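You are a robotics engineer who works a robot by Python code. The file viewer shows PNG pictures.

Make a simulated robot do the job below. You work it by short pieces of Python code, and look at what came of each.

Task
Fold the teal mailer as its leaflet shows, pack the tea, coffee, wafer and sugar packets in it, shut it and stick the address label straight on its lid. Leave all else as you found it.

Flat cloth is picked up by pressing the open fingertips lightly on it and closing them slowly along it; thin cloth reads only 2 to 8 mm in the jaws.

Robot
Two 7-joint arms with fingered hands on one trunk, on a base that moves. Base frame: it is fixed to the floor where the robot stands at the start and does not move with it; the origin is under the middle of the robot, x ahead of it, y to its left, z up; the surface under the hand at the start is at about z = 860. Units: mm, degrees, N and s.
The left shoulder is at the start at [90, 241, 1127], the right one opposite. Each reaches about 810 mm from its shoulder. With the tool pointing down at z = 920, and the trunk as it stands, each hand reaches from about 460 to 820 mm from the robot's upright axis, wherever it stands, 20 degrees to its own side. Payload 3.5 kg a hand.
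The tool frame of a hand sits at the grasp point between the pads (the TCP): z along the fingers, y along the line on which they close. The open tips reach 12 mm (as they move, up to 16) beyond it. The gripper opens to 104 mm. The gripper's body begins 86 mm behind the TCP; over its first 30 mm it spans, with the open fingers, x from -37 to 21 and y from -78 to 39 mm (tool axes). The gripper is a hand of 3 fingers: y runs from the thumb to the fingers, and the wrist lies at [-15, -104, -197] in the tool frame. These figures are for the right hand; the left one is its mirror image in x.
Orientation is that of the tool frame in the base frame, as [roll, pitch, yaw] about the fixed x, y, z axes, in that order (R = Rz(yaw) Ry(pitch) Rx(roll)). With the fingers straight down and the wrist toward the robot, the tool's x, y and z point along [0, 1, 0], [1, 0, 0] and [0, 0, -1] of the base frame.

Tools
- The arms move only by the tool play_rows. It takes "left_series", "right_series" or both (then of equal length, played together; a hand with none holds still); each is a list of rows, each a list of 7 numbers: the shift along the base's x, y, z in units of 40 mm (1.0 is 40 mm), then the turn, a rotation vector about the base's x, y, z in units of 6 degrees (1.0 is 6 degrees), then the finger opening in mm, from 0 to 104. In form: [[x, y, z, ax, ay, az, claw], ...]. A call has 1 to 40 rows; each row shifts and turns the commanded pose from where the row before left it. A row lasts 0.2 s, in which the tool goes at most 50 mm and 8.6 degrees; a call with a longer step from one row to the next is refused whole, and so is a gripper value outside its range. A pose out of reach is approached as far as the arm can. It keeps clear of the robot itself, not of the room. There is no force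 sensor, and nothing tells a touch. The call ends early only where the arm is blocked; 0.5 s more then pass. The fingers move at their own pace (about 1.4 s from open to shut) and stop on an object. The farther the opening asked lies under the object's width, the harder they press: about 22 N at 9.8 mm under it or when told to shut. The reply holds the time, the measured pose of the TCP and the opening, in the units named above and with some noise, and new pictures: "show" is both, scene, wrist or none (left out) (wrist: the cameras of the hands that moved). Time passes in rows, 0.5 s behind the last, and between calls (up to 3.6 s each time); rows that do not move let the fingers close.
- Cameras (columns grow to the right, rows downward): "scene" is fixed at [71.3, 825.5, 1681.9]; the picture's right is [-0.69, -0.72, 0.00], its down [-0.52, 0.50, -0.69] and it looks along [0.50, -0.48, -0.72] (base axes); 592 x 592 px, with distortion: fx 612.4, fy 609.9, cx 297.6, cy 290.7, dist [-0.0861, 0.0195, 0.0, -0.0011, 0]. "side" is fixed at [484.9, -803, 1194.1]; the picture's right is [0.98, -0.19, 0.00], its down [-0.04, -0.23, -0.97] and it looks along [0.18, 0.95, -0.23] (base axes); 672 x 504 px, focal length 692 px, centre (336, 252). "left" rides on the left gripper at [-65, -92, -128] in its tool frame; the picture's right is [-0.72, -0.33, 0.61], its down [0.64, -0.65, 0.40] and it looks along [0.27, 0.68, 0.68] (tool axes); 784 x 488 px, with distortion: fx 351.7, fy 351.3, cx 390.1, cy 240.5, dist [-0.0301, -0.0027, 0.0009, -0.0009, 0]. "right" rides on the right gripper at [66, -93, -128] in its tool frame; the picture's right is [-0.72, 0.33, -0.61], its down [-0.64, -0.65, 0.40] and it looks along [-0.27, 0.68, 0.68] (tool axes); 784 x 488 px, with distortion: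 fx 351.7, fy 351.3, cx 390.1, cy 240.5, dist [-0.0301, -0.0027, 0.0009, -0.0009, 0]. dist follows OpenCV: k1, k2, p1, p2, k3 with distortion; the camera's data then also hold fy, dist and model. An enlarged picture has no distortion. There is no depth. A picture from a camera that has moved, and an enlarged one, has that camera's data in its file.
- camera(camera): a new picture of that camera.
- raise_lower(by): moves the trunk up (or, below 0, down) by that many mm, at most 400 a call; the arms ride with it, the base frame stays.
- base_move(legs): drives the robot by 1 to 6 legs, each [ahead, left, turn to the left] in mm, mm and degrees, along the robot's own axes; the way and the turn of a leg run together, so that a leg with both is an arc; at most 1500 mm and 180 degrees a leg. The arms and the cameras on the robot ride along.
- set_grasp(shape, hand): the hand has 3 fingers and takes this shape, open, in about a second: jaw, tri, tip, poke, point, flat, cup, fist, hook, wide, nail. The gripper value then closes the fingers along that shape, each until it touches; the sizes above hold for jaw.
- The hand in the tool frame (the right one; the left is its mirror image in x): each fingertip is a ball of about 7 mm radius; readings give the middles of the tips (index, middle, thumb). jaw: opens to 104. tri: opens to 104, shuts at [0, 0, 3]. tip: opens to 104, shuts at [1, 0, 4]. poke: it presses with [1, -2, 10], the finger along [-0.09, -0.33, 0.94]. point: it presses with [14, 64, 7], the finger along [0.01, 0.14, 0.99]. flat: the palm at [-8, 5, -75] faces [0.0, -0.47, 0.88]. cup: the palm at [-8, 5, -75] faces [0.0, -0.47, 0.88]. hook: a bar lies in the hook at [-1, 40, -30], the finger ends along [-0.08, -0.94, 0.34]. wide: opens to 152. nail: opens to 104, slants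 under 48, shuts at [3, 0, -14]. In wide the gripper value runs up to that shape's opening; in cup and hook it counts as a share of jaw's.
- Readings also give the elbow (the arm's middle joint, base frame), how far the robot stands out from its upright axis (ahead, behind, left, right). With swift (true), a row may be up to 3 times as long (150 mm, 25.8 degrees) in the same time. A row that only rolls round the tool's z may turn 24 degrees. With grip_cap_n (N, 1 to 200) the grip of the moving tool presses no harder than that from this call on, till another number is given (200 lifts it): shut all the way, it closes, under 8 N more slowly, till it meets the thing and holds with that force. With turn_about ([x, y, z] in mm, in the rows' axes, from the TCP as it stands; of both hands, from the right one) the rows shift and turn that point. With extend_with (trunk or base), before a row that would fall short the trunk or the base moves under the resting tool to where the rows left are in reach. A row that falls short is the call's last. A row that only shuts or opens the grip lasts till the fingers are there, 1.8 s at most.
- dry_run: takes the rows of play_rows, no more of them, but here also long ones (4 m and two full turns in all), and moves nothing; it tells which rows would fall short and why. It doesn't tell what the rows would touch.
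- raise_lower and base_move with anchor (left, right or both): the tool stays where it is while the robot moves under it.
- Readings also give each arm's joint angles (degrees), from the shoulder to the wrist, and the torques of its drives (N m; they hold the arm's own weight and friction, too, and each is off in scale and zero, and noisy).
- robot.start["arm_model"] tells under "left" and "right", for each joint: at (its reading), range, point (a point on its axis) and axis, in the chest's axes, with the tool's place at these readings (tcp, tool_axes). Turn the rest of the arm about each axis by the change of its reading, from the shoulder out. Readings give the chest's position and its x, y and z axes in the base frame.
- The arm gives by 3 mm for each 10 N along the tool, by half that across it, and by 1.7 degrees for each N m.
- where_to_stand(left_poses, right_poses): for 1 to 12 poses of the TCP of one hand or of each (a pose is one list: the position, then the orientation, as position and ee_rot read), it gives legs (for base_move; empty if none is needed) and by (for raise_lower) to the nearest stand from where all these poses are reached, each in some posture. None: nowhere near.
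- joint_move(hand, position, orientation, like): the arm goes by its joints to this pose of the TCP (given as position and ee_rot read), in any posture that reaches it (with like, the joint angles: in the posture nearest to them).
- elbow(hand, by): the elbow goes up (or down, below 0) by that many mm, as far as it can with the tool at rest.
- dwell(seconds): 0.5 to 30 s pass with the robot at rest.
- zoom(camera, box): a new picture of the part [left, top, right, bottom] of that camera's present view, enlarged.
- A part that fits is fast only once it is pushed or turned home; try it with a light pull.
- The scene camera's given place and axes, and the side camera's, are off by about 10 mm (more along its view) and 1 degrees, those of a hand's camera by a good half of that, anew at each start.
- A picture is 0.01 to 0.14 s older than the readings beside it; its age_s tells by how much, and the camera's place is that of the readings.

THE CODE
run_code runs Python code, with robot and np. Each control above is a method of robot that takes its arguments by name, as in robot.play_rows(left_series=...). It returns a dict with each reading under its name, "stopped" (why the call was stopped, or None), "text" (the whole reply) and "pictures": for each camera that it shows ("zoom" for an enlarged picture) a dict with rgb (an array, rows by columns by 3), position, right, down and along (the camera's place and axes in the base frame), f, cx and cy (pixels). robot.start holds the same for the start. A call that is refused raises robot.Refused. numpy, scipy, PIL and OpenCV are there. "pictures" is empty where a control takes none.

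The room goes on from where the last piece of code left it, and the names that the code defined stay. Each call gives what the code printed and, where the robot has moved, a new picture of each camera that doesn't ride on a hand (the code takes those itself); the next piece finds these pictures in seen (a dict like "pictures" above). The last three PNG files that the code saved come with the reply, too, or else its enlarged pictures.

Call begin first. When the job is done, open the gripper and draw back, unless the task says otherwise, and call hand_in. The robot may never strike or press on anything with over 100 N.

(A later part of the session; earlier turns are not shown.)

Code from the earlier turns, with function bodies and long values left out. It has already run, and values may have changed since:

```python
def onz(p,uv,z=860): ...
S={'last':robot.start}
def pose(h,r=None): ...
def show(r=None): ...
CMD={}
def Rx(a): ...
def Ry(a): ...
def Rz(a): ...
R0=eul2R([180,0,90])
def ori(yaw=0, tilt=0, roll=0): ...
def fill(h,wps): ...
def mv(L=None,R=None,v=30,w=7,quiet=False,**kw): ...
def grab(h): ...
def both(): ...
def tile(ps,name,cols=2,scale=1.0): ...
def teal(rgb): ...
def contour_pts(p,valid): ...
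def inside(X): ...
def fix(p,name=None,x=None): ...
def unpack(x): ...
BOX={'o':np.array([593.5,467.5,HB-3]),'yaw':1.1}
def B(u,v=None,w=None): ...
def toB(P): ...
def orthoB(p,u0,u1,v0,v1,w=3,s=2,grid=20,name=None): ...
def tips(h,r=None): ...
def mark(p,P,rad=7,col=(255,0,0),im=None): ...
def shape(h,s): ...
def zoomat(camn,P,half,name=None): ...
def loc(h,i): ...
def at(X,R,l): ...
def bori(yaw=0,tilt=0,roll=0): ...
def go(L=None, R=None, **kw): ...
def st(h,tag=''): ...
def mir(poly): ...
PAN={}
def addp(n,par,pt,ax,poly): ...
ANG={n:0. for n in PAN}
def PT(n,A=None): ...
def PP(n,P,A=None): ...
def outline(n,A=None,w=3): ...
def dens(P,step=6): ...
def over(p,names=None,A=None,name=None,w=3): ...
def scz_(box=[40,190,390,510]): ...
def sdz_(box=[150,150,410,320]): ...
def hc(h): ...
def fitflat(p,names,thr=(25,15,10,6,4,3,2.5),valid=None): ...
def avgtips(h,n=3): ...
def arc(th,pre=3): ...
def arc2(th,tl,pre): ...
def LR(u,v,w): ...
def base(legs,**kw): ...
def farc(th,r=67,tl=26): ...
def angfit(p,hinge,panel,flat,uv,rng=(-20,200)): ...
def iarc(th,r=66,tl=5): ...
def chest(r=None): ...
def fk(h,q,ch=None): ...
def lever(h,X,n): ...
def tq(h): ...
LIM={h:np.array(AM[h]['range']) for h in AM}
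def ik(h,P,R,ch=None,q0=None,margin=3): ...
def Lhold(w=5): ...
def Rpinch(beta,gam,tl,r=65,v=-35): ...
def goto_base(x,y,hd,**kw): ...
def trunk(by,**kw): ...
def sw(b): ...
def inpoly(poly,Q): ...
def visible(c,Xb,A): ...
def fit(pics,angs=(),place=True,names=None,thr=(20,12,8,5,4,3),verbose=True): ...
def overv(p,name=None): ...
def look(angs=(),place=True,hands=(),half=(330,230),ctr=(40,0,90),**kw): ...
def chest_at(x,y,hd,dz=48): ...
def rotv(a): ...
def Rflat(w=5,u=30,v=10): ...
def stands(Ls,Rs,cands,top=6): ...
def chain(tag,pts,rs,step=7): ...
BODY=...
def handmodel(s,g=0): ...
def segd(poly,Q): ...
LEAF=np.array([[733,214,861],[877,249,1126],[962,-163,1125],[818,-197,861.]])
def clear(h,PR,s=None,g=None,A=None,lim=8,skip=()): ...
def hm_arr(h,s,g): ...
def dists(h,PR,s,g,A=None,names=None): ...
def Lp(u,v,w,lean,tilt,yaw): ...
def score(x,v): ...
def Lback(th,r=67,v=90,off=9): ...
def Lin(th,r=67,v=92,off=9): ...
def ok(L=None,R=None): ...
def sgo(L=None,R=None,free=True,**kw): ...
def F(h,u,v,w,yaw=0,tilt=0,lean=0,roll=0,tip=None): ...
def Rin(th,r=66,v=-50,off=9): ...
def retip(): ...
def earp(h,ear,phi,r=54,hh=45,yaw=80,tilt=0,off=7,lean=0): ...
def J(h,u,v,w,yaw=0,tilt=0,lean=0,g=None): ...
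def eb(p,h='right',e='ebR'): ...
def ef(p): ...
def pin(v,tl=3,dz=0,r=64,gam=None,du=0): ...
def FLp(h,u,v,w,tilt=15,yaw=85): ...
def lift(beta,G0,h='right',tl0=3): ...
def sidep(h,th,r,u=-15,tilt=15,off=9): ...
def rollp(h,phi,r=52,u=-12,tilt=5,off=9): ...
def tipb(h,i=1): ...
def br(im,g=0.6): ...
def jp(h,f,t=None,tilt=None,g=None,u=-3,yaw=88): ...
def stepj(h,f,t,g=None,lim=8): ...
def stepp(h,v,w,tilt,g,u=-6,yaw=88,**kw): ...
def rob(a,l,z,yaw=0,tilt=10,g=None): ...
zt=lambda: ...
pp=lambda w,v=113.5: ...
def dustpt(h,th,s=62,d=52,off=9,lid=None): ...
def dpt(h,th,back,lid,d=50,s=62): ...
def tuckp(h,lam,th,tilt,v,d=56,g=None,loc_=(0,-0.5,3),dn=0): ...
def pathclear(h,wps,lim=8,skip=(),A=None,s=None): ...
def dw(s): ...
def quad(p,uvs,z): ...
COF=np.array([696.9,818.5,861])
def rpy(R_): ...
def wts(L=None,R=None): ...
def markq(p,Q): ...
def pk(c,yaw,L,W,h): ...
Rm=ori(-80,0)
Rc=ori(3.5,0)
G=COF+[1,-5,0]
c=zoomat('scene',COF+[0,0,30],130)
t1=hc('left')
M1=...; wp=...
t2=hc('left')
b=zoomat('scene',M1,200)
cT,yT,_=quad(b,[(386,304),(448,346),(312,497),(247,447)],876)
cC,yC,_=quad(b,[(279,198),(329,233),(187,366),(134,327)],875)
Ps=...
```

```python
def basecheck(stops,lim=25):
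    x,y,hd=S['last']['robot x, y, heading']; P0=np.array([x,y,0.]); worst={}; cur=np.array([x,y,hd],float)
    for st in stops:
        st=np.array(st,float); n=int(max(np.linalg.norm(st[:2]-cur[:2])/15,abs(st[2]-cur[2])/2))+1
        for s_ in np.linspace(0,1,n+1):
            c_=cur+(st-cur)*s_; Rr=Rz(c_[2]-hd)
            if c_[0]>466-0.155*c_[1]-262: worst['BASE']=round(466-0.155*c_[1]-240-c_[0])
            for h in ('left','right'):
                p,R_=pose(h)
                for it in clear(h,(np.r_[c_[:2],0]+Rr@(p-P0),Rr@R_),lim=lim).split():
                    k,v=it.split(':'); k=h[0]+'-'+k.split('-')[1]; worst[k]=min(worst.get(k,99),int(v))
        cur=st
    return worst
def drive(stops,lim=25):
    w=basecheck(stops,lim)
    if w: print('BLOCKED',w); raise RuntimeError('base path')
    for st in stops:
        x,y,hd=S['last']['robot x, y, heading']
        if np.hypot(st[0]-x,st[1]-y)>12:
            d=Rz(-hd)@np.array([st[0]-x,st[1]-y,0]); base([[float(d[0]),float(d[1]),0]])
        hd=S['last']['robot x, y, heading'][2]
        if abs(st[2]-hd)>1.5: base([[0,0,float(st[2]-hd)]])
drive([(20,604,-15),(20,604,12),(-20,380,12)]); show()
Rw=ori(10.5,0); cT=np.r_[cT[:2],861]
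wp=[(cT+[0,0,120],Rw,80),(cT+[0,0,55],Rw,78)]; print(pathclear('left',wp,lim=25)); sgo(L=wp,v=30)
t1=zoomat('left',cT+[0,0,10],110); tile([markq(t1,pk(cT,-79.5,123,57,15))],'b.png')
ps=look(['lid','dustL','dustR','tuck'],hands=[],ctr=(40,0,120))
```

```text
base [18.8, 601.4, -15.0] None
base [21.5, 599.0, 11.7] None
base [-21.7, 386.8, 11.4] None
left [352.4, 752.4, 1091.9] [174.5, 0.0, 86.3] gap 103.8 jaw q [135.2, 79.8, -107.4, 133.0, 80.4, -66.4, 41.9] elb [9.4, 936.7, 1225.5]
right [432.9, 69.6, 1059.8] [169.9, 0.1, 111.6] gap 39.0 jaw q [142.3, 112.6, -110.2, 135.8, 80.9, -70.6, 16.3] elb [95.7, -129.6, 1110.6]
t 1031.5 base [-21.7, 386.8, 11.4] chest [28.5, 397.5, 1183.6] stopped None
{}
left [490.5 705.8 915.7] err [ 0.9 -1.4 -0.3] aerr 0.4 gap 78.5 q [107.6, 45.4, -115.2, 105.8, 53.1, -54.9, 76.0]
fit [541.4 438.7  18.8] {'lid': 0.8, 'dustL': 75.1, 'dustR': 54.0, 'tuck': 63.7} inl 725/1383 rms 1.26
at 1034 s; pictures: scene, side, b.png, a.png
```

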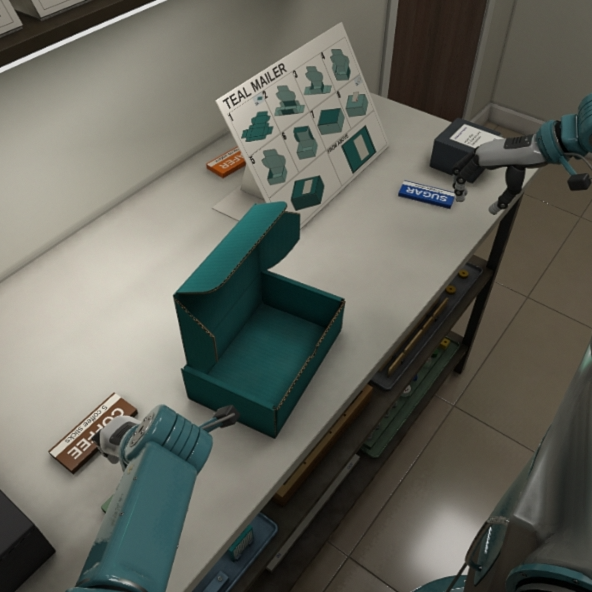

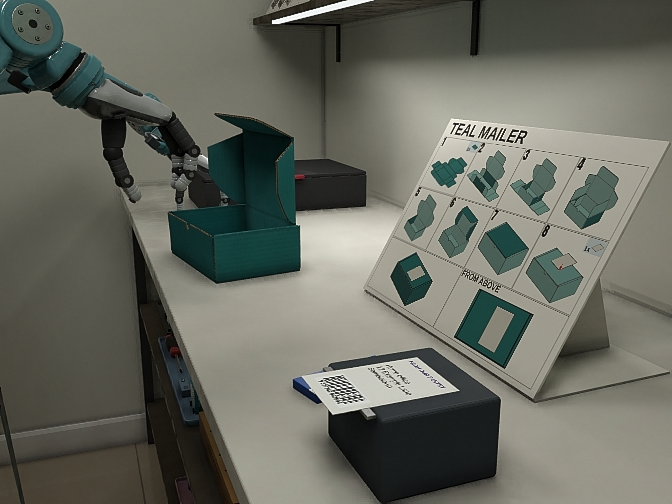

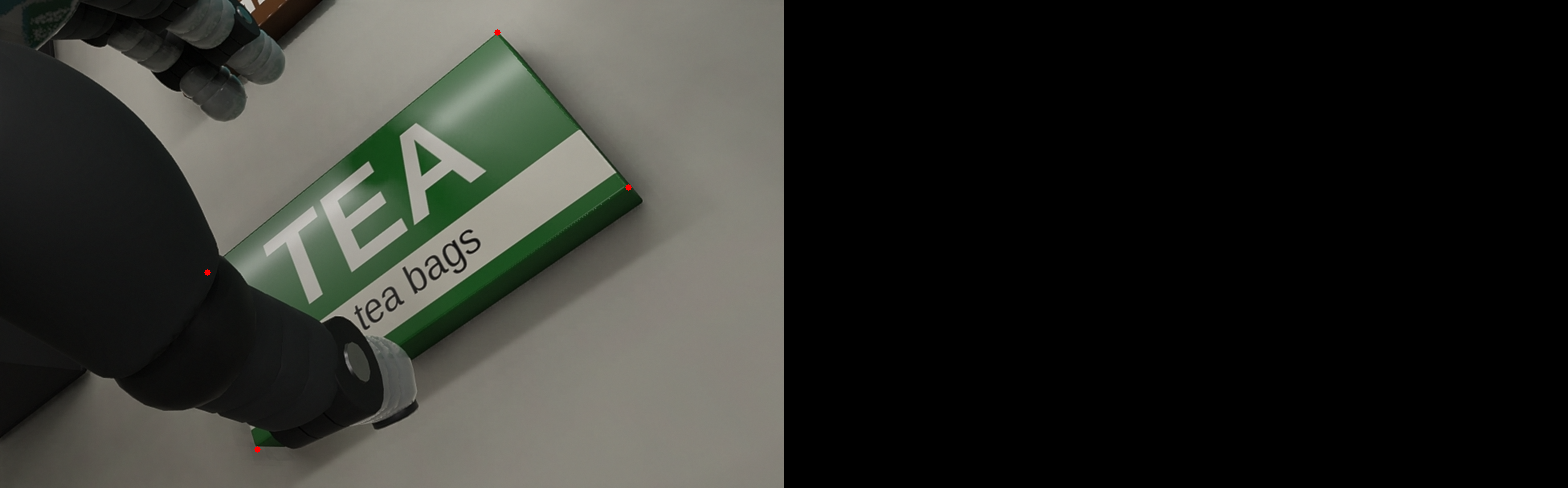

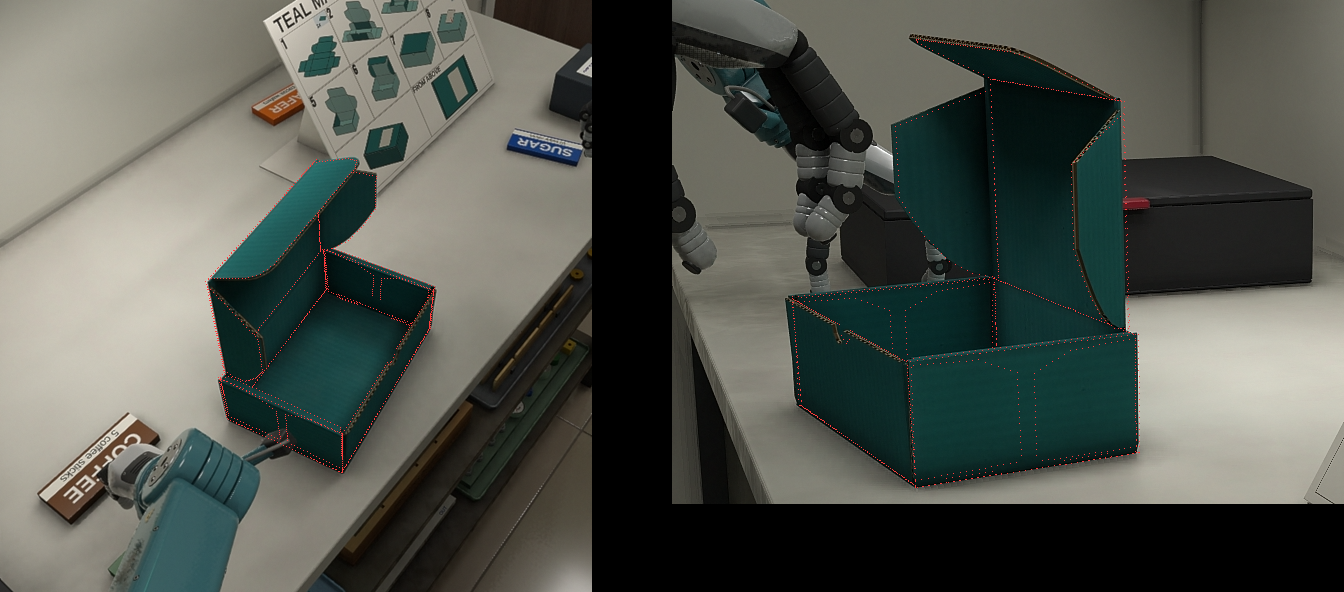

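```python
def pick(h,c,R_,W,zt=12,cap=12):
    K=h[0].upper(); c=np.r_[c[:2],861.]
    sgo(**{K:[(c+[0,0,30],R_,W+20),(c+[0,0,zt],R_,W+20)]},v=10,quiet=True)
    mv(**{K:[(c+[0,0,zt],R_,W-12)]},grip_cap_n=cap,quiet=True); dw(0.6); print('gap',S['last'][h+'_finger_gap'],np.round(tips(h),1).tolist())
    mv(**{K:[(c+[0,0,50],R_,W-12)]},v=10,quiet=True); print('gap',S['last'][h+'_finger_gap'])
def carry(h,g,side,wlow,u=-6):
    return [J(h,-80,side*230,125,0,0,g=g),J(h,-85,side*120,128,0,0,g=g),J(h,-70,0,128,0,0,g=g),J(h,-20,0,112,0,0,g=g),J(h,u,0,85,0,0,g=g),J(h,u,0,wlow,0,0,g=g)]
pick('left',cT,Rw,57)
wp=carry('left',45,1,30)
CMD_g=CMD['left']['g']; print(pathclear('left',[(p,R_,62) for p,R_,g in wp],lim=20))
sgo(L=wp,v=22)
a=hc('left'); b=zoomat('scene',B(0,0,40),170); tile([a['rgb'],b['rgb']],'a.png')
```

```text
gap 51.3 [[520.3, 705.9, 869.5], [517.6, 723.6, 869.0], [453.4, 699.7, 870.4]]
gap 51.3
{'base': 16, 'table': 19}
left [537.6 437.6 889.7] err [ 1.9  0.8 -1.3] aerr 0.3 gap 51.3 q [90.7, -1.9, -97.2, 76.0, 46.3, -81.0, 92.1]
at 1045 s; pictures: scene, side, a.png
```

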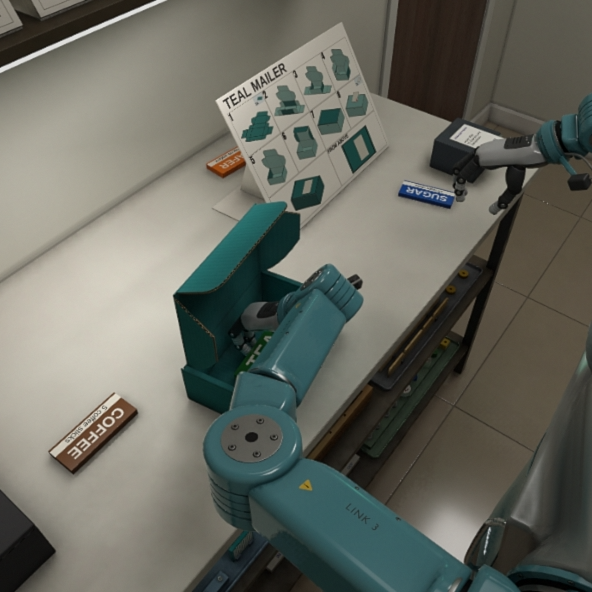

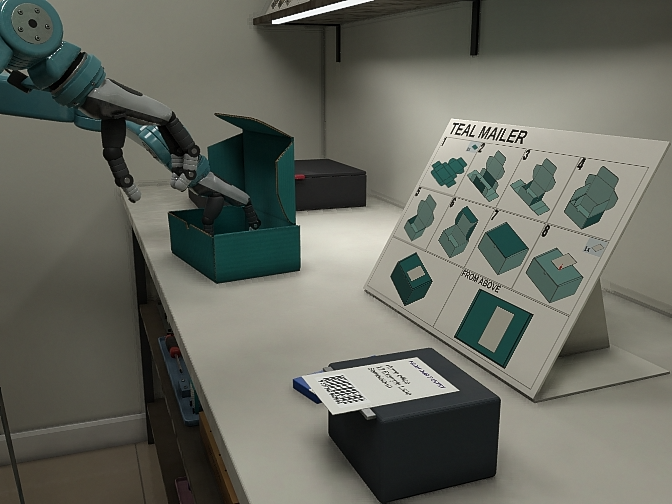

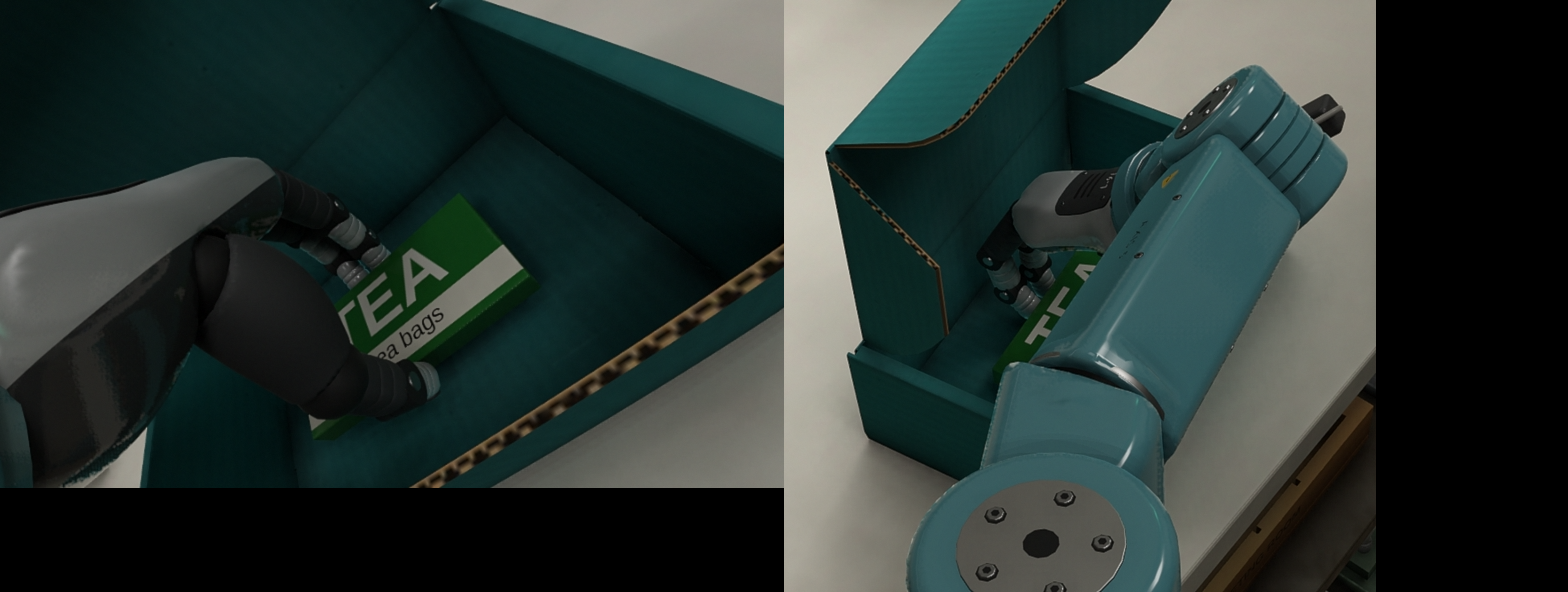

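```python
def drop(h,w,W,side,u=0):
    K=h[0].upper()
    sgo(**{K:[J(h,u,0,w+8,0,0,g=CMD[h]['g']),J(h,u,0,w,0,0,g=CMD[h]['g'])]},v=5)
    mv(**{K:[J(h,u,0,w,0,0,g=W+12)]},quiet=True); dw(0.6)
    sgo(**{K:[J(h,u,0,w+25,0,0,g=W+12)]},v=10,quiet=True)
    a=hc(h)
    sgo(**{K:carry(h,W+12,side,w+30)[::-1][1:]},v=28,quiet=True); return a
a=drop('left',15,57,1)
Rw=ori(9.8,0); cC=np.r_[cC[:2],861]
wp=[(cC+[-30,0,120],Rw,72),(cC+[0,0,55],Rw,72)]; print(pathclear('left',wp,lim=25)); sgo(L=wp,v=30)
t1=zoomat('left',cC+[0,0,10],110); b=zoomat('scene',B(0,0,40),170); tile([a['rgb'],markq(t1,pk(cC,-80.2,128,51,14)),b['rgb']],'a.png')
```

```text
left [541.9 437.5 876. ] err [ 0.5 -1.2  0. ] aerr 0.5 gap 51.3 q [87.0, -2.1, -94.5, 73.6, 42.8, -80.5, 89.3]
{}
left [616.7 714.8 915.7] err [-1.5 -1.6 -0.3] aerr 0.4 gap 71.8 q [89.1, 28.3, -85.3, 65.6, 57.8, -57.3, 42.9]
at 1055 s; pictures: scene, side, a.png
```

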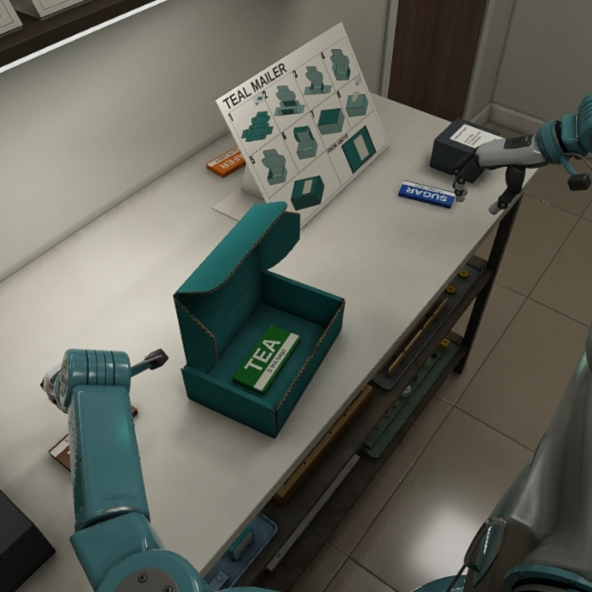

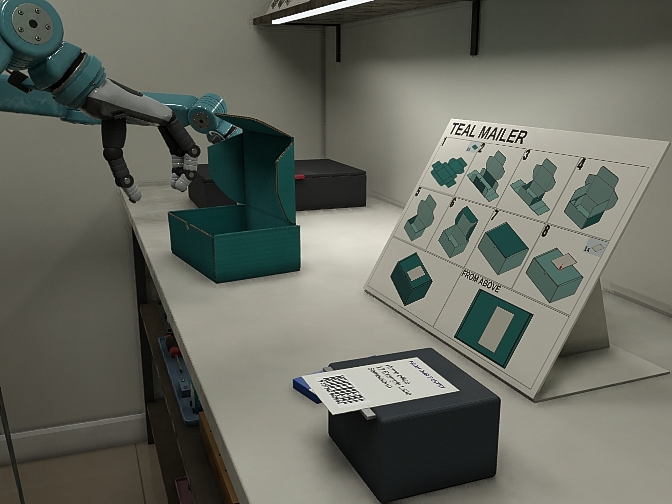

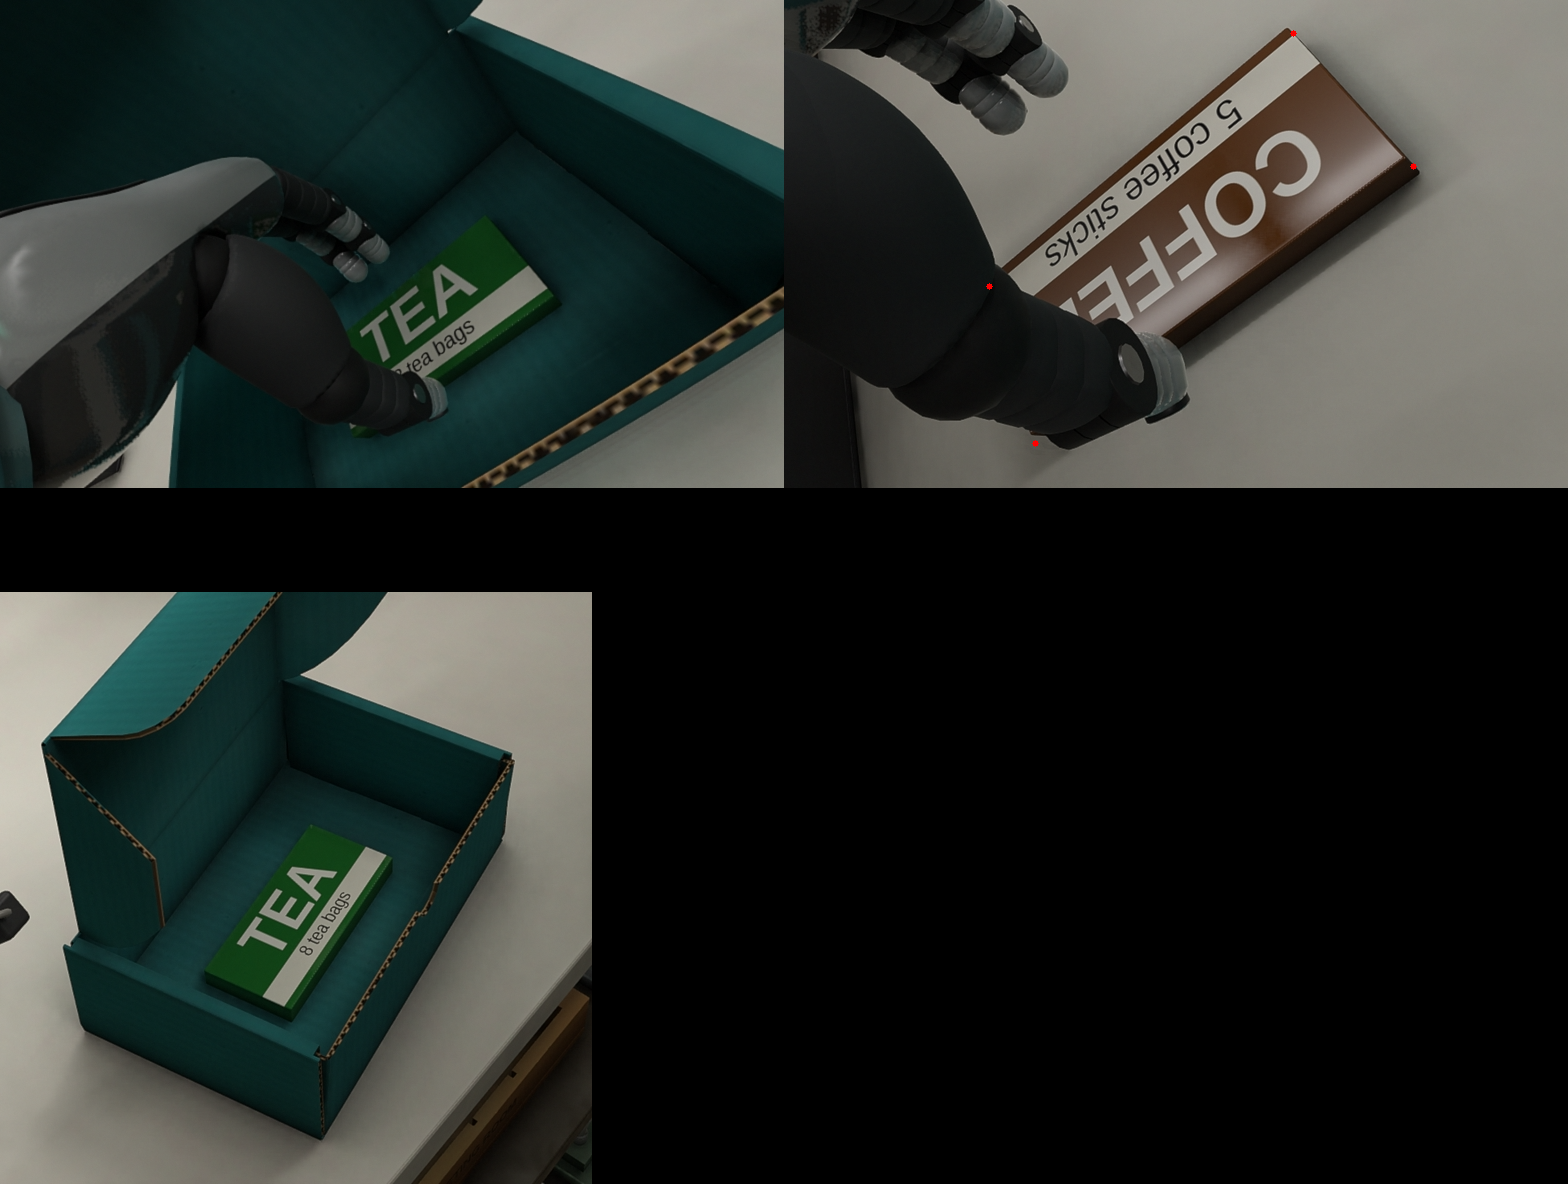

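```python
pick('left',cC+[1.5,0,0],Rw,51)
wp=[(cC+[-20,0,110],Rw,39)]+carry('left',39,1,48,u=-3)
print(pathclear('left',[(p,R_,55) for p,R_,g in wp],lim=20)); sgo(L=wp,v=22)
a=drop('left',30,51,1)
sgo(L=[rob(420,300,1060,-10,10,40)],v=30)
b=zoomat('scene',B(0,0,40),170); c=zoomat('scene',[1020,110,870],170); d=zoomat('scene',[640,-180,880],200); tile([a['rgb'],b['rgb'],c['rgb'],d['rgb']],'a.png')
```

```text
gap 44.4 [[651.2, 715.9, 867.8], [647.3, 733.4, 868.1], [589.4, 710.4, 870.4]]
gap 44.4
{'lid': 19}
left [539.1 437.1 909.2] err [ 0.6 -0.6  0.2] aerr 0.4 gap 44.5 q [89.9, -1.1, -92.2, 76.9, 44.9, -84.0, 88.6]
left [540.4 439.4 891.7] err [-1.   0.7  0.7] aerr 0.1 gap 44.5 q [87.9, -1.6, -93.1, 75.1, 43.3, -82.5, 89.2]
left [ 329.5  762.8 1059.2] err [ 3.3 -3.2 -0.8] aerr 0.2 gap 41.1 q [97.2, 89.6, -72.5, 142.4, 69.1, -66.2, 48.2]
at 1076 s; pictures: scene, side, a.png
```

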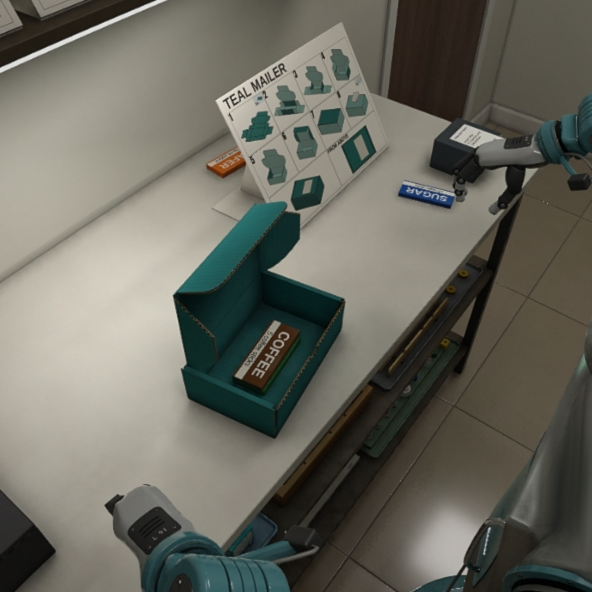

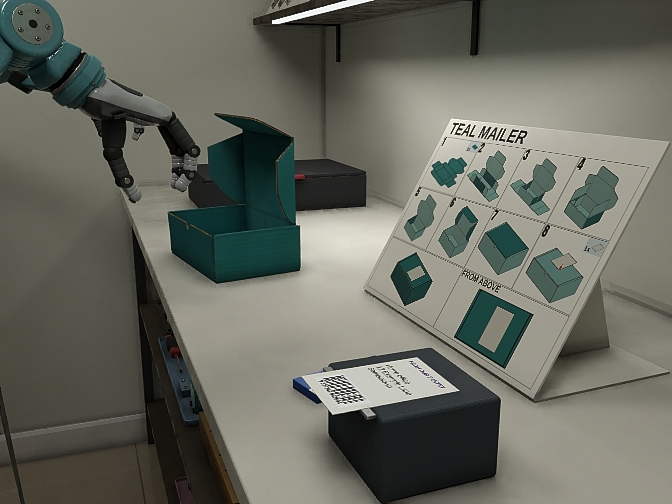

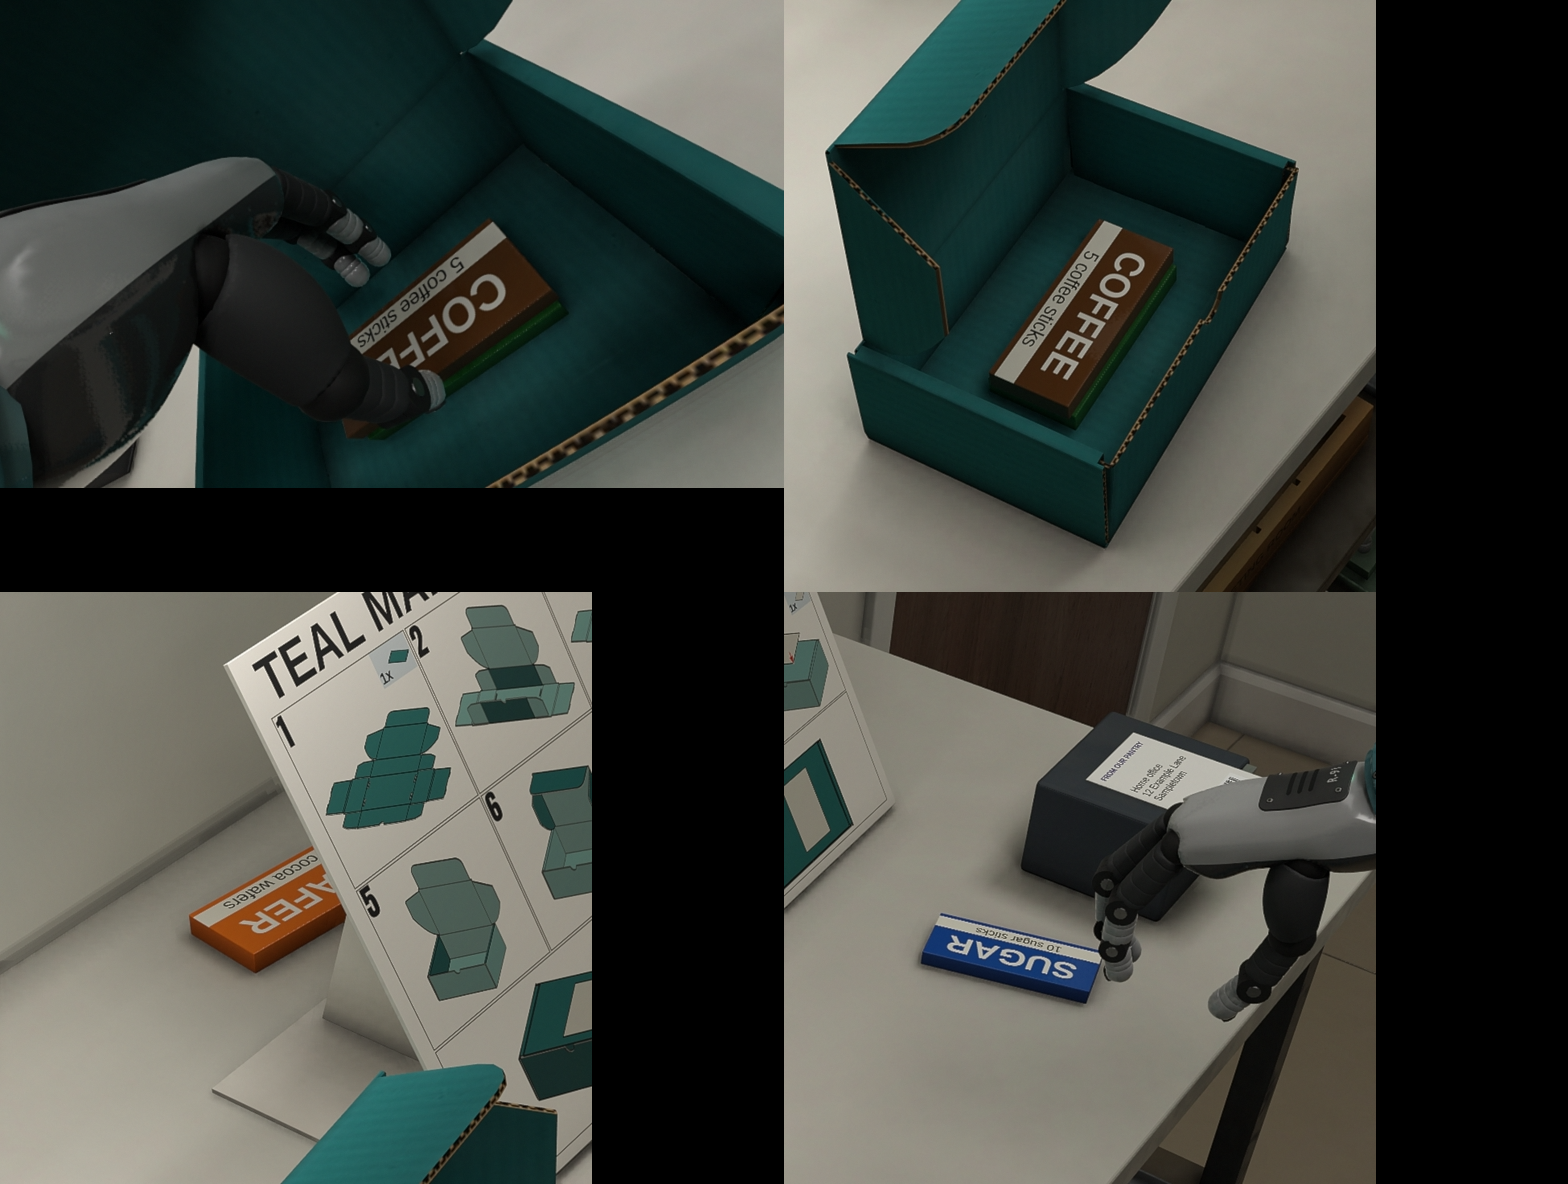

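```python
for nm,uv,z in [('w bl bottom',(192,342),861),('w fl bottom',(254,381),861),('w bl top',(190,320),878),('w fl top',(255,358),878),('w back edge',(312,253),878),('w front edge top',(340,304),878),('w front edge bot',(345,325),861),
  ('foot corner',(212,500),863),('foot back edge',(323,418),863),('strut base',(323,426),863),('foot left edge',(318,549),863),('strut base front',(418,466),863),('wall',(0,382),861),('wall',(280,200),861)]:
    print(nm,np.round(onz(c,uv,z)[0],1))
print(LEAF)
e=zoomat('side',[930,-100,900],260); f=zoomat('scene',[930,180,900],120); tile([e['rgb'],f['rgb']],'a.png')
```

```text
w bl bottom [1042.2  173.9  861. ]
w fl bottom [988.1 171.7 861. ]
w bl top [1039.7  175.1  878. ]
w fl top [985.4 171.3 878. ]
w back edge [1044.    80.4  878. ]
w front edge top [992.7 102.4 878. ]
w front edge bot [994.1  98.6 861. ]
foot corner [918.4 256.8 863. ]
foot back edge [932.7 167.1 863. ]
strut base [927.1 171.8 863. ]
foot left edge [848.2 241.7 863. ]
strut base front [864.2 157.2 863. ]
wall [1086.5  276.8  861. ]
wall [1123.5   41.2  861. ]
[[ 733.  214.  861.]
 [ 877.  249. 1126.]
 [ 962. -163. 1125.]
 [ 818. -197.  861.]]
at 1076 s; pictures: a.png
```

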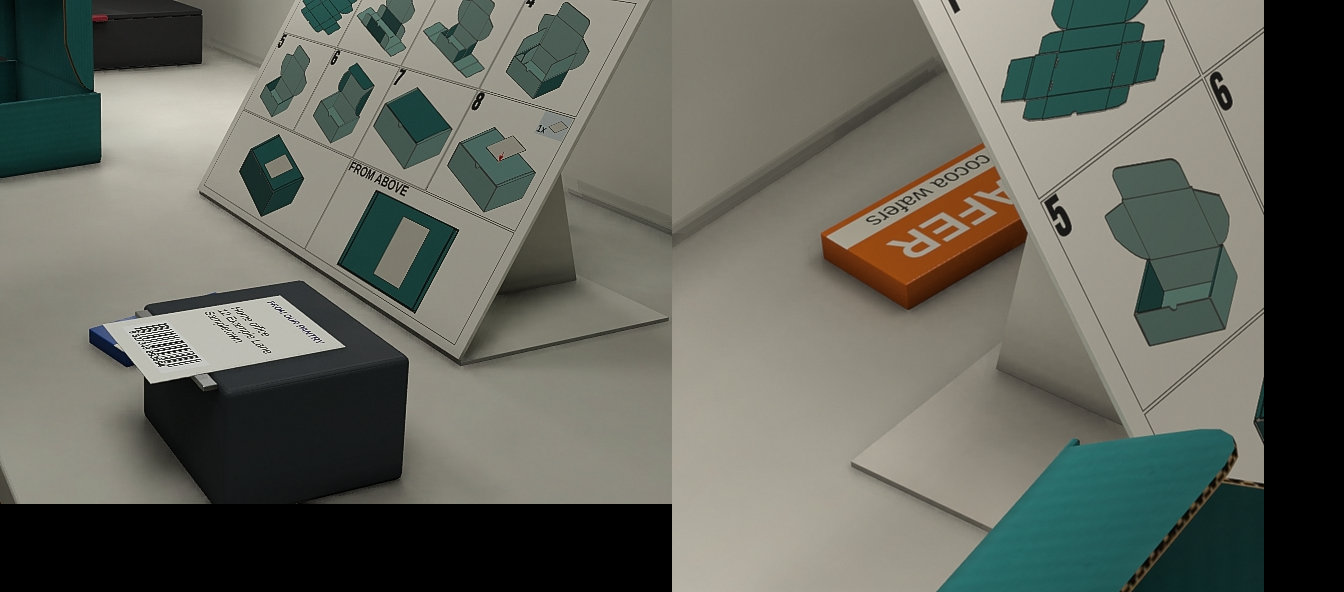

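```python
print([ (t,np.round(c_).tolist(),r) for t,c_,r in BODY][::3])
q=np.array(S['last']['left_joint angles'],float); p,Rm_,pts,axs=fk('left',q,chest()); print(np.round(pts),np.round(axs,2)); print(LIM['left'])
print([l for l in S['last']['text'].split('\n') if 'trunk' in l or 'chest' in l or 'stands' in l])
```

```text
[('palm', [-14.0, -38.0, -115.0], 23.0), ('palm', [-14.0, -19.0, -105.0], 20.0), ('palm', [-14.0, -7.0, -98.0], 18.0), ('palm', [-14.0, 16.0, -86.0], 15.0), ('palm', [1.0, -32.0, -112.0], 21.0), ('palm', [5.0, -13.0, -101.0], 18.0), ('palm', [7.0, 0.0, -94.0], 16.0), ('palm', [10.0, 21.0, -80.0], 13.0), ('wrist', [-12.0, -85.0, -165.0], 38.0), ('wrist', [-15.0, -104.0, -197.0], 46.0), ('cam', [62.0, -98.0, -140.0], 16.0), ('cam', [34.0, -90.0, -152.0], 11.8)]
[[  15.  570. 1175.]
 [   2.  636. 1175.]
 [ -16.  725. 1175.]
 [ -30.  937. 1183.]
 [  53.  899. 1204.]
 [ 191.  774. 1236.]
 [ 231.  775. 1199.]] [[ 0.2 -1.   0. ]
 [ 0.   0.   1. ]
 [ 0.2 -1.   0. ]
 [ 0.3  0.1 -1. ]
 [-0.7  0.7 -0.2]
 [-0.5 -0.7 -0.6]
 [-0.7 -0.   0.7]]
[[ -66.  170.]
 [ -23.  147.]
 [-147.  147.]
 [   2.  144.]
 [-164.  164.]
 [-115.  115.]
 [-172.  172.]]
['trunk travel left (down, up): [-273.0, 481.0]', 'stands out: [480.0, 240.0, 606.0, 596.0]', 'chest position: [30.7, 396.3, 1178.0]', 'chest axes: [[0.9683, 0.1992, -0.1506], [-0.2015, 0.9795, 0.0], [0.1475, 0.0304, 0.9886]]']
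at 1076 s; pictures: none, as the robot has not moved
```

```python
ea=(LEAF[3]-LEAF[0]); ea/=np.linalg.norm(ea); eb=np.array([-ea[1],ea[0],0]); print(ea,eb)
def seg2(P,a,b):
    a=np.array(a,float); b=np.array(b,float); t=np.clip(((P-a)@(b-a))/((b-a)@(b-a)),0,1); return np.linalg.norm(P-a-t[:,None]*(b-a),axis=1)
def obst(W,box=True):
    D=W-LEAF[0]; a=D@ea; bz=np.c_[D@eb,D[:,2]]; out={}
    out['board']=np.hypot(np.maximum(np.maximum(-a,a-420),0),np.maximum(seg2(bz,(2,0),(150,265))-5,0))
    T=np.array([(10,0),(190,0),(150,265)],float); d2=np.where(inpoly(T,np.c_[bz,0*a]),0,np.minimum(np.minimum(seg2(bz,T[0],T[1]),seg2(bz,T[1],T[2])),seg2(bz,T[2],T[0])))
    out['strut']=np.hypot(np.maximum(np.maximum(80-a,a-340),0),d2)
    out['foot']=np.hypot(np.maximum(np.maximum(-a,a-420),0),seg2(bz,(0,2),(190,2)))
    out['wall']=(1130-0.157*W[:,1]-W[:,0])*0.988
    out['shelf']=np.hypot(np.maximum(760-0.157*W[:,1]-W[:,0],0),np.maximum(1370-W[:,2],0))
    if box:
        Xb=toB(W); d=np.full(len(W),1e3)
        for n in ('front','back','lid','tuck','dustL','dustR','sideL','sideR'):
            R_,t=PT(n,ANG); Xl=(Xb-t)@R_; e=np.where(inpoly(PAN[n]['poly'],Xl),0,segd(PAN[n]['poly'],Xl[:,:2])); d=np.minimum(d,np.hypot(e,Xl[:,2]-1.5))
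        out['box']=d
    return out
def armballs(h,q,ch,s='jaw',g=70):
    p,R_,pts,axs=fk(h,q,ch); m=handmodel(s,g); C=np.array([x[1] for x in m])*([-1,1,1] if h=='left' else 1); r=[x[2] for x in m]; W=list(p+C@R_.T); tg=[x[0] for x in m]
    for a,b_,r0,r1,t in ((pts[1],pts[3],62,58,'upper'),(pts[3],pts[5],56,46,'fore'),(pts[5],pts[6],50,46,'wr')):
        for s_ in np.linspace(0,1,8): W.append(a+(b_-a)*s_); r.append(r0+(r1-r0)*s_); tg.append(t)
    W.append(pts[3]); r.append(72); tg.append('elbow')
    return np.array(W),np.array(r),np.array(tg)
def armclear(h,q=None,ch=None,s='jaw',g=70,box=True):
    q=np.array(S['last'][h+'_joint angles'],float) if q is None else q
    W,r,tg=armballs(h,q,ch or chest(),s,g); o=obst(W,box); res={k:(round(float((v-r).min())),str(tg[np.argmin(v-r)])) for k,v in o.items()}
    arm=np.isin(tg,['upper','fore','wr','elbow','wrist','cam','palm']); res['table']=(round(float((W[arm,2]-861-r[arm]).min())),'arm')
    return res
WG=np.array([1016,152,873.])
def wR(yaw,lean,tilt=4): return ori(yaw,0,-lean)@Rx(0) if tilt==0 else Rz(yaw)@Rx(-lean)@Ry(-tilt)@R0
print(np.round(wR(0,30)@np.array([15,-104,-197])))
import itertools,time
t0=time.time(); res=[]
for (by,hd,dz,yaw,lean) in itertools.product((150,230,310),(-75,-55),(0,),(-20,-5),(25,38)):
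    bx=466-0.155*by-262; ch=chest_at(bx,by,hd,dz); R_=wR(yaw,lean)
    for q0 in ([70,35,-55,40,65,-60,20.],[110,35,-110,40,65,-60,20.]):
        q,e,pts=ik('left',WG,R_,ch,np.array(q0)); c_=armclear('left',q,ch); m=min(c_.items(),key=lambda kv:kv[1][0]); res.append((round(e),m[1][0],by,hd,yaw,lean,m,q.round(0).tolist()))
res.sort(key=lambda a:(a[0]>1,a[0] if a[0]>1 else -a[1])); print(time.time()-t0)
for r_ in res[:14]: print(r_)
```

```text
[ 0.2 -1.   0. ] [1.  0.2 0. ]
[-117.  108.  156.]
0.6868898868560791
(0, -4, 230, -75, -5, 38, ('strut', (-4, 'cam')), [22.0, 110.0, -85.0, 71.0, 78.0, 29.0, 105.0])
(0, -5, 310, -75, -5, 38, ('box', (-5, 'upper')), [11.0, 107.0, -63.0, 69.0, 73.0, 17.0, 107.0])
(0, -14, 150, -75, -20, 38, ('box', (-14, 'elbow')), [120.0, 118.0, -117.0, 45.0, 144.0, -51.0, -27.0])
(0, -14, 150, -75, -5, 38, ('board', (-14, 'fore')), [29.0, 111.0, -105.0, 68.0, 79.0, 42.0, 106.0])
(0, -15, 150, -75, -20, 38, ('box', (-15, 'elbow')), [136.0, 121.0, -109.0, 45.0, 119.0, -58.0, -19.0])
(0, -18, 310, -75, -5, 25, ('strut', (-18, 'cam')), [33.0, 105.0, -67.0, 72.0, 104.0, -10.0, 57.0])
(0, -19, 230, -75, -20, 25, ('box', (-19, 'upper')), [94.0, 111.0, -108.0, 62.0, 139.0, -29.0, -11.0])
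(0, -22, 150, -55, -5, 25, ('box', (-22, 'upper')), [35.0, 98.0, -51.0, 78.0, 93.0, -18.0, 48.0])
(0, -23, 150, -75, -20, 25, ('box', (-23, 'elbow')), [107.0, 120.0, -110.0, 60.0, 132.0, -39.0, -18.0])
(0, -23, 230, -75, -5, 25, ('board', (-23, 'fore')), [18.0, 114.0, -77.0, 76.0, 71.0, 14.0, 103.0])
(0, -28, 150, -55, -20, 25, ('box', (-28, 'upper')), [39.0, 93.0, -51.0, 65.0, 134.0, -28.0, -6.0])
(0, -31, 150, -55, -20, 38, ('box', (-31, 'upper')), [23.0, 89.0, -37.0, 55.0, 161.0, -36.0, -26.0])
(0, -33, 230, -75, -20, 38, ('box', (-33, 'elbow')), [112.0, 110.0, -121.0, 51.0, 155.0, -39.0, -24.0])
(0, -34, 150, -55, -20, 25, ('box', (-34, 'upper')), [108.0, 92.0, -116.0, 65.0, 126.0, -31.0, -3.0])
at 1076 s; pictures: none, as the robot has not moved
```

```python
rng=np.random.default_rng(0); t0=time.time(); res=[]
for it in range(2200):
    h=['left','right'][it%2]; by=rng.uniform(100,560); hd=rng.uniform(-85,-30) if h=='left' else rng.uniform(20,75); dz=rng.choice([0,48]); yaw=rng.uniform(-22,6); lean=rng.uniform(20,42)
    bx=466-0.155*by-262; ch=chest_at(bx,by,hd,dz); R_=wR(yaw,lean)
    q0=np.array([rng.uniform(20,140),rng.uniform(20,110),rng.uniform(-130,-40),50,rng.uniform(0,140),rng.uniform(-80,20),rng.uniform(-40,90)])
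    q,e,pts=ik(h,WG,R_,ch,q0)
    if e>1: continue
    c_=armclear(h,q,ch); bxc=c_.pop('box'); m=min(c_.items(),key=lambda kv:kv[1][0]); res.append((m[1][0],bxc[0],h,round(by),round(hd),int(dz),round(yaw),round(lean),m,q.round(0).tolist(),pts[3].round(0).tolist()))
print(time.time()-t0,len(res))
for h in ('left','right'):
    for r_ in sorted([r for r in res if r[2]==h],key=lambda a:-a[0])[:6]: print(r_)
    print('with box')
    for r_ in sorted([r for r in res if r[2]==h],key=lambda a:-min(a[0],a[1]))[:5]: print(r_)
```

```text
58.12348222732544 1340
(19, -53, 'left', 441, -79, 0, -13, 42, ('strut', (19, 'cam')), [75.0, 86.0, -98.0, 42.0, -10.0, 21.0, 169.0], [690.0, 416.0, 1102.0])
(19, -40, 'left', 304, -59, 0, -14, 41, ('strut', (19, 'cam')), [33.0, 71.0, -17.0, 56.0, 100.0, -34.0, 19.0], [685.0, 438.0, 1039.0])
(19, -49, 'left', 276, -83, 48, -13, 42, ('strut', (19, 'cam')), [133.0, 118.0, -131.0, 46.0, 140.0, -34.0, -16.0], [670.0, 362.0, 1091.0])
(19, -25, 'left', 183, -60, 48, -13, 42, ('strut', (19, 'cam')), [-2.0, 83.0, -19.0, 54.0, -9.0, 26.0, 150.0], [688.0, 374.0, 1128.0])
(18, -55, 'left', 393, -70, 0, -22, 38, ('wall', (18, 'mid')), [70.0, 77.0, -77.0, 35.0, -32.0, 34.0, 169.0], [699.0, 407.0, 1083.0])
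(18, -48, 'left', 367, -69, 48, -16, 41, ('wall', (18, 'mid')), [55.0, 72.0, -68.0, 32.0, 155.0, -29.0, -16.0], [691.0, 399.0, 1102.0])
with box
(16, 17, 'left', 250, -71, 0, -13, 40, ('strut', (16, 'cam')), [5.0, 105.0, -65.0, 61.0, 62.0, 35.0, 116.0], [710.0, 320.0, 1178.0])
(13, 47, 'left', 189, -70, 48, -21, 35, ('board', (13, 'fore')), [27.0, 94.0, -84.0, 46.0, 41.0, 41.0, 120.0], [713.0, 296.0, 1170.0])
(5, 22, 'left', 252, -83, 0, -13, 36, ('strut', (5, 'cam')), [73.0, 113.0, -118.0, 57.0, 30.0, 31.0, 131.0], [689.0, 315.0, 1161.0])
(3, 11, 'left', 316, -79, 48, -9, 38, ('strut', (3, 'cam')), [26.0, 97.0, -81.0, 56.0, 59.0, 21.0, 116.0], [703.0, 346.0, 1184.0])
(3, 60, 'left', 203, -76, 0, -11, 36, ('strut', (3, 'cam')), [41.0, 109.0, -103.0, 63.0, 60.0, 35.0, 114.0], [703.0, 281.0, 1188.0])
(22, -56, 'right', 396, 69, 0, -11, 41, ('board', (22, 'fore')), [24.0, 52.0, 76.0, 54.0, -34.0, -62.0, -14.0], [653.0, 343.0, 970.0])
(21, -28, 'right', 404, 75, 48, -19, 39, ('board', (21, 'fore')), [29.0, 87.0, -102.0, 25.0, 103.0, -39.0, 40.0], [685.0, 343.0, 1133.0])
(19, -42, 'right', 442, 59, 0, -21, 36, ('board', (19, 'fore')), [-63.0, 115.0, -30.0, 34.0, 136.0, -35.0, 34.0], [688.0, 352.0, 1134.0])
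(15, -40, 'right', 399, 73, 0, -21, 40, ('board', (15, 'fore')), [63.0, 97.0, -104.0, 38.0, 74.0, -50.0, 44.0], [683.0, 309.0, 1129.0])
(13, -36, 'right', 399, 64, 48, -19, 42, ('board', (13, 'fore')), [23.0, 64.0, 23.0, 31.0, -9.0, -64.0, 23.0], [664.0, 294.0, 1064.0])
(9, -56, 'right', 382, 49, 0, -17, 31, ('board', (9, 'fore')), [75.0, 28.0, 71.0, 50.0, 104.0, 53.0, 169.0], [663.0, 356.0, 1026.0])
with box
(0, 2, 'right', 387, 73, 48, -12, 36, ('board', (0, 'fore')), [-19.0, 98.0, -61.0, 45.0, 97.0, -28.0, 55.0], [691.0, 323.0, 1185.0])
(-4, -1, 'right', 411, 62, 48, -19, 36, ('board', (-4, 'fore')), [91.0, 81.0, -135.0, 34.0, 74.0, -48.0, 48.0], [678.0, 286.0, 1147.0])
(-5, 66, 'right', 195, 73, 48, -12, 38, ('board', (-5, 'fore')), [-63.0, 130.0, -38.0, 63.0, 121.0, -31.0, 68.0], [709.0, 295.0, 1211.0])
(-8, -5, 'right', 437, 57, 0, -19, 36, ('board', (-8, 'fore')), [90.0, 84.0, -106.0, 40.0, 54.0, -58.0, 40.0], [666.0, 266.0, 1109.0])
(6, -10, 'right', 404, 72, 48, -17, 33, ('board', (6, 'fore')), [-63.0, 100.0, -37.0, 38.0, 139.0, -23.0, 35.0], [692.0, 353.0, 1166.0])
at 1076 s; pictures: none, as the robot has not moved
```

```python
def wR2(yaw,lean,roll=0): return Rz(yaw)@Rx(-lean)@R0@Rz(roll)
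for ro in (-8,8):
    R_=wR2(0,60,ro); print(ro,[round(float((R_@np.array(t))[2]),1) for t in ([-6,34,4],[11,34,4],[0,-35,3])])
B0=dict(o=BOX['o'].copy(),yaw=BOX['yaw']); BOX['o']=B0['o']+[-10,215,0]
t0=time.time(); res=[]
for it in range(900):
    h='left'; by=rng.uniform(120,420); hd=rng.uniform(-80,-35); dz=rng.choice([0,48]); yaw=rng.uniform(-12,6); lean=rng.uniform(48,64)
    bx=466-0.155*by-265; ch=chest_at(bx,by,hd,dz); R_=wR2(yaw,lean,0)
    q0=np.array([rng.uniform(20,140),rng.uniform(20,110),rng.uniform(-130,-40),50,rng.uniform(0,140),rng.uniform(-80,20),rng.uniform(-40,90)])
    q,e,pts=ik(h,WG,R_,ch,q0)
    if e>1: continue
    c_=armclear(h,q,ch); c_.pop('wall'); c_.pop('foot'); c_.pop('table'); m=min(c_.items(),key=lambda kv:kv[1][0]); res.append((m[1][0],round(by),round(hd),int(dz),round(yaw),round(lean),m,q.round(0).tolist(),pts[3].round(0).tolist()))
BOX.update(B0); print(time.time()-t0,len(res))
for r_ in sorted(res,key=lambda a:-a[0])[:14]: print(r_)
Rr=np.array([r[:6] for r in res],float)
for lo in (120,200,280,360):
    print(lo,[ (int(np.median(Rr[m,0])) if m.any() else None, int(m.sum())) for h0 in (-80,-65,-50) for m in [(Rr[:,1]>=lo)&(Rr[:,1]<lo+80)&(Rr[:,2]>=h0)&(Rr[:,2]<h0+15)]])
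```

```text
-8 [-1.0, -15.5, 2.7]
8 [7.2, -7.3, -5.7]
20.944361448287964 632
(29, 137, -58, 0, -12, 62, ('strut', (29, 'Ttip')), [3.0, 73.0, 4.0, 34.0, 159.0, -57.0, -24.0], [685.0, 326.0, 1036.0])
(29, 162, -40, 0, -12, 54, ('strut', (29, 'Ttip')), [57.0, 49.0, -10.0, 35.0, 97.0, -56.0, -5.0], [670.0, 353.0, 1006.0])
(29, 256, -47, 0, -12, 52, ('strut', (29, 'Ttip')), [67.0, 59.0, -56.0, 37.0, 133.0, -39.0, -5.0], [684.0, 407.0, 1042.0])
(29, 172, -74, 48, -11, 52, ('strut', (29, 'Ttip')), [153.0, 114.0, -144.0, 27.0, -31.0, 56.0, 152.0], [684.0, 291.0, 1074.0])
(29, 132, -42, 0, -12, 56, ('strut', (29, 'Ttip')), [56.0, 59.0, -31.0, 34.0, 127.0, -53.0, -12.0], [675.0, 350.0, 1024.0])
(29, 134, -39, 0, -12, 50, ('strut', (29, 'Ttip')), [79.0, 63.0, -84.0, 38.0, 158.0, -42.0, -18.0], [681.0, 365.0, 1067.0])
(29, 267, -50, 0, -11, 53, ('strut', (29, 'Ttip')), [61.0, 61.0, -46.0, 40.0, 128.0, -38.0, -2.0], [683.0, 414.0, 1036.0])
(29, 271, -44, 0, -11, 51, ('strut', (29, 'Ttip')), [84.0, 51.0, -90.0, 29.0, 157.0, -36.0, -12.0], [685.0, 401.0, 1062.0])
(29, 295, -79, 0, -10, 52, ('strut', (29, 'Ttip')), [142.0, 115.0, -129.0, 44.0, 139.0, -43.0, -10.0], [674.0, 374.0, 1045.0])
(29, 201, -69, 48, -12, 54, ('strut', (29, 'Ttip')), [23.0, 81.0, -78.0, 28.0, 46.0, 54.0, 134.0], [703.0, 304.0, 1107.0])
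(29, 310, -80, 0, -12, 54, ('strut', (29, 'Ttip')), [-32.0, 68.0, 45.0, 37.0, 146.0, -46.0, -15.0], [679.0, 367.0, 1044.0])
(29, 205, -53, 0, -11, 57, ('strut', (29, 'Ttip')), [42.0, 75.0, -43.0, 44.0, 159.0, -40.0, -18.0], [685.0, 393.0, 1053.0])
(29, 184, -65, 48, -12, 50, ('strut', (29, 'Ttip')), [25.0, 85.0, -69.0, 38.0, 31.0, 45.0, 135.0], [702.0, 322.0, 1126.0])
(29, 261, -62, 48, -11, 53, ('strut', (29, 'Ttip')), [38.0, 70.0, -42.0, 31.0, 159.0, -40.0, -23.0], [687.0, 373.0, 1079.0])
120 [(19, 67), (27, 60), (27, 76)]
200 [(27, 77), (27, 55), (26, 64)]
280 [(27, 66), (26, 56), (23, 37)]
360 [(26, 34), (22, 31), (9, 4)]
at 1076 s; pictures: none, as the robot has not moved
```

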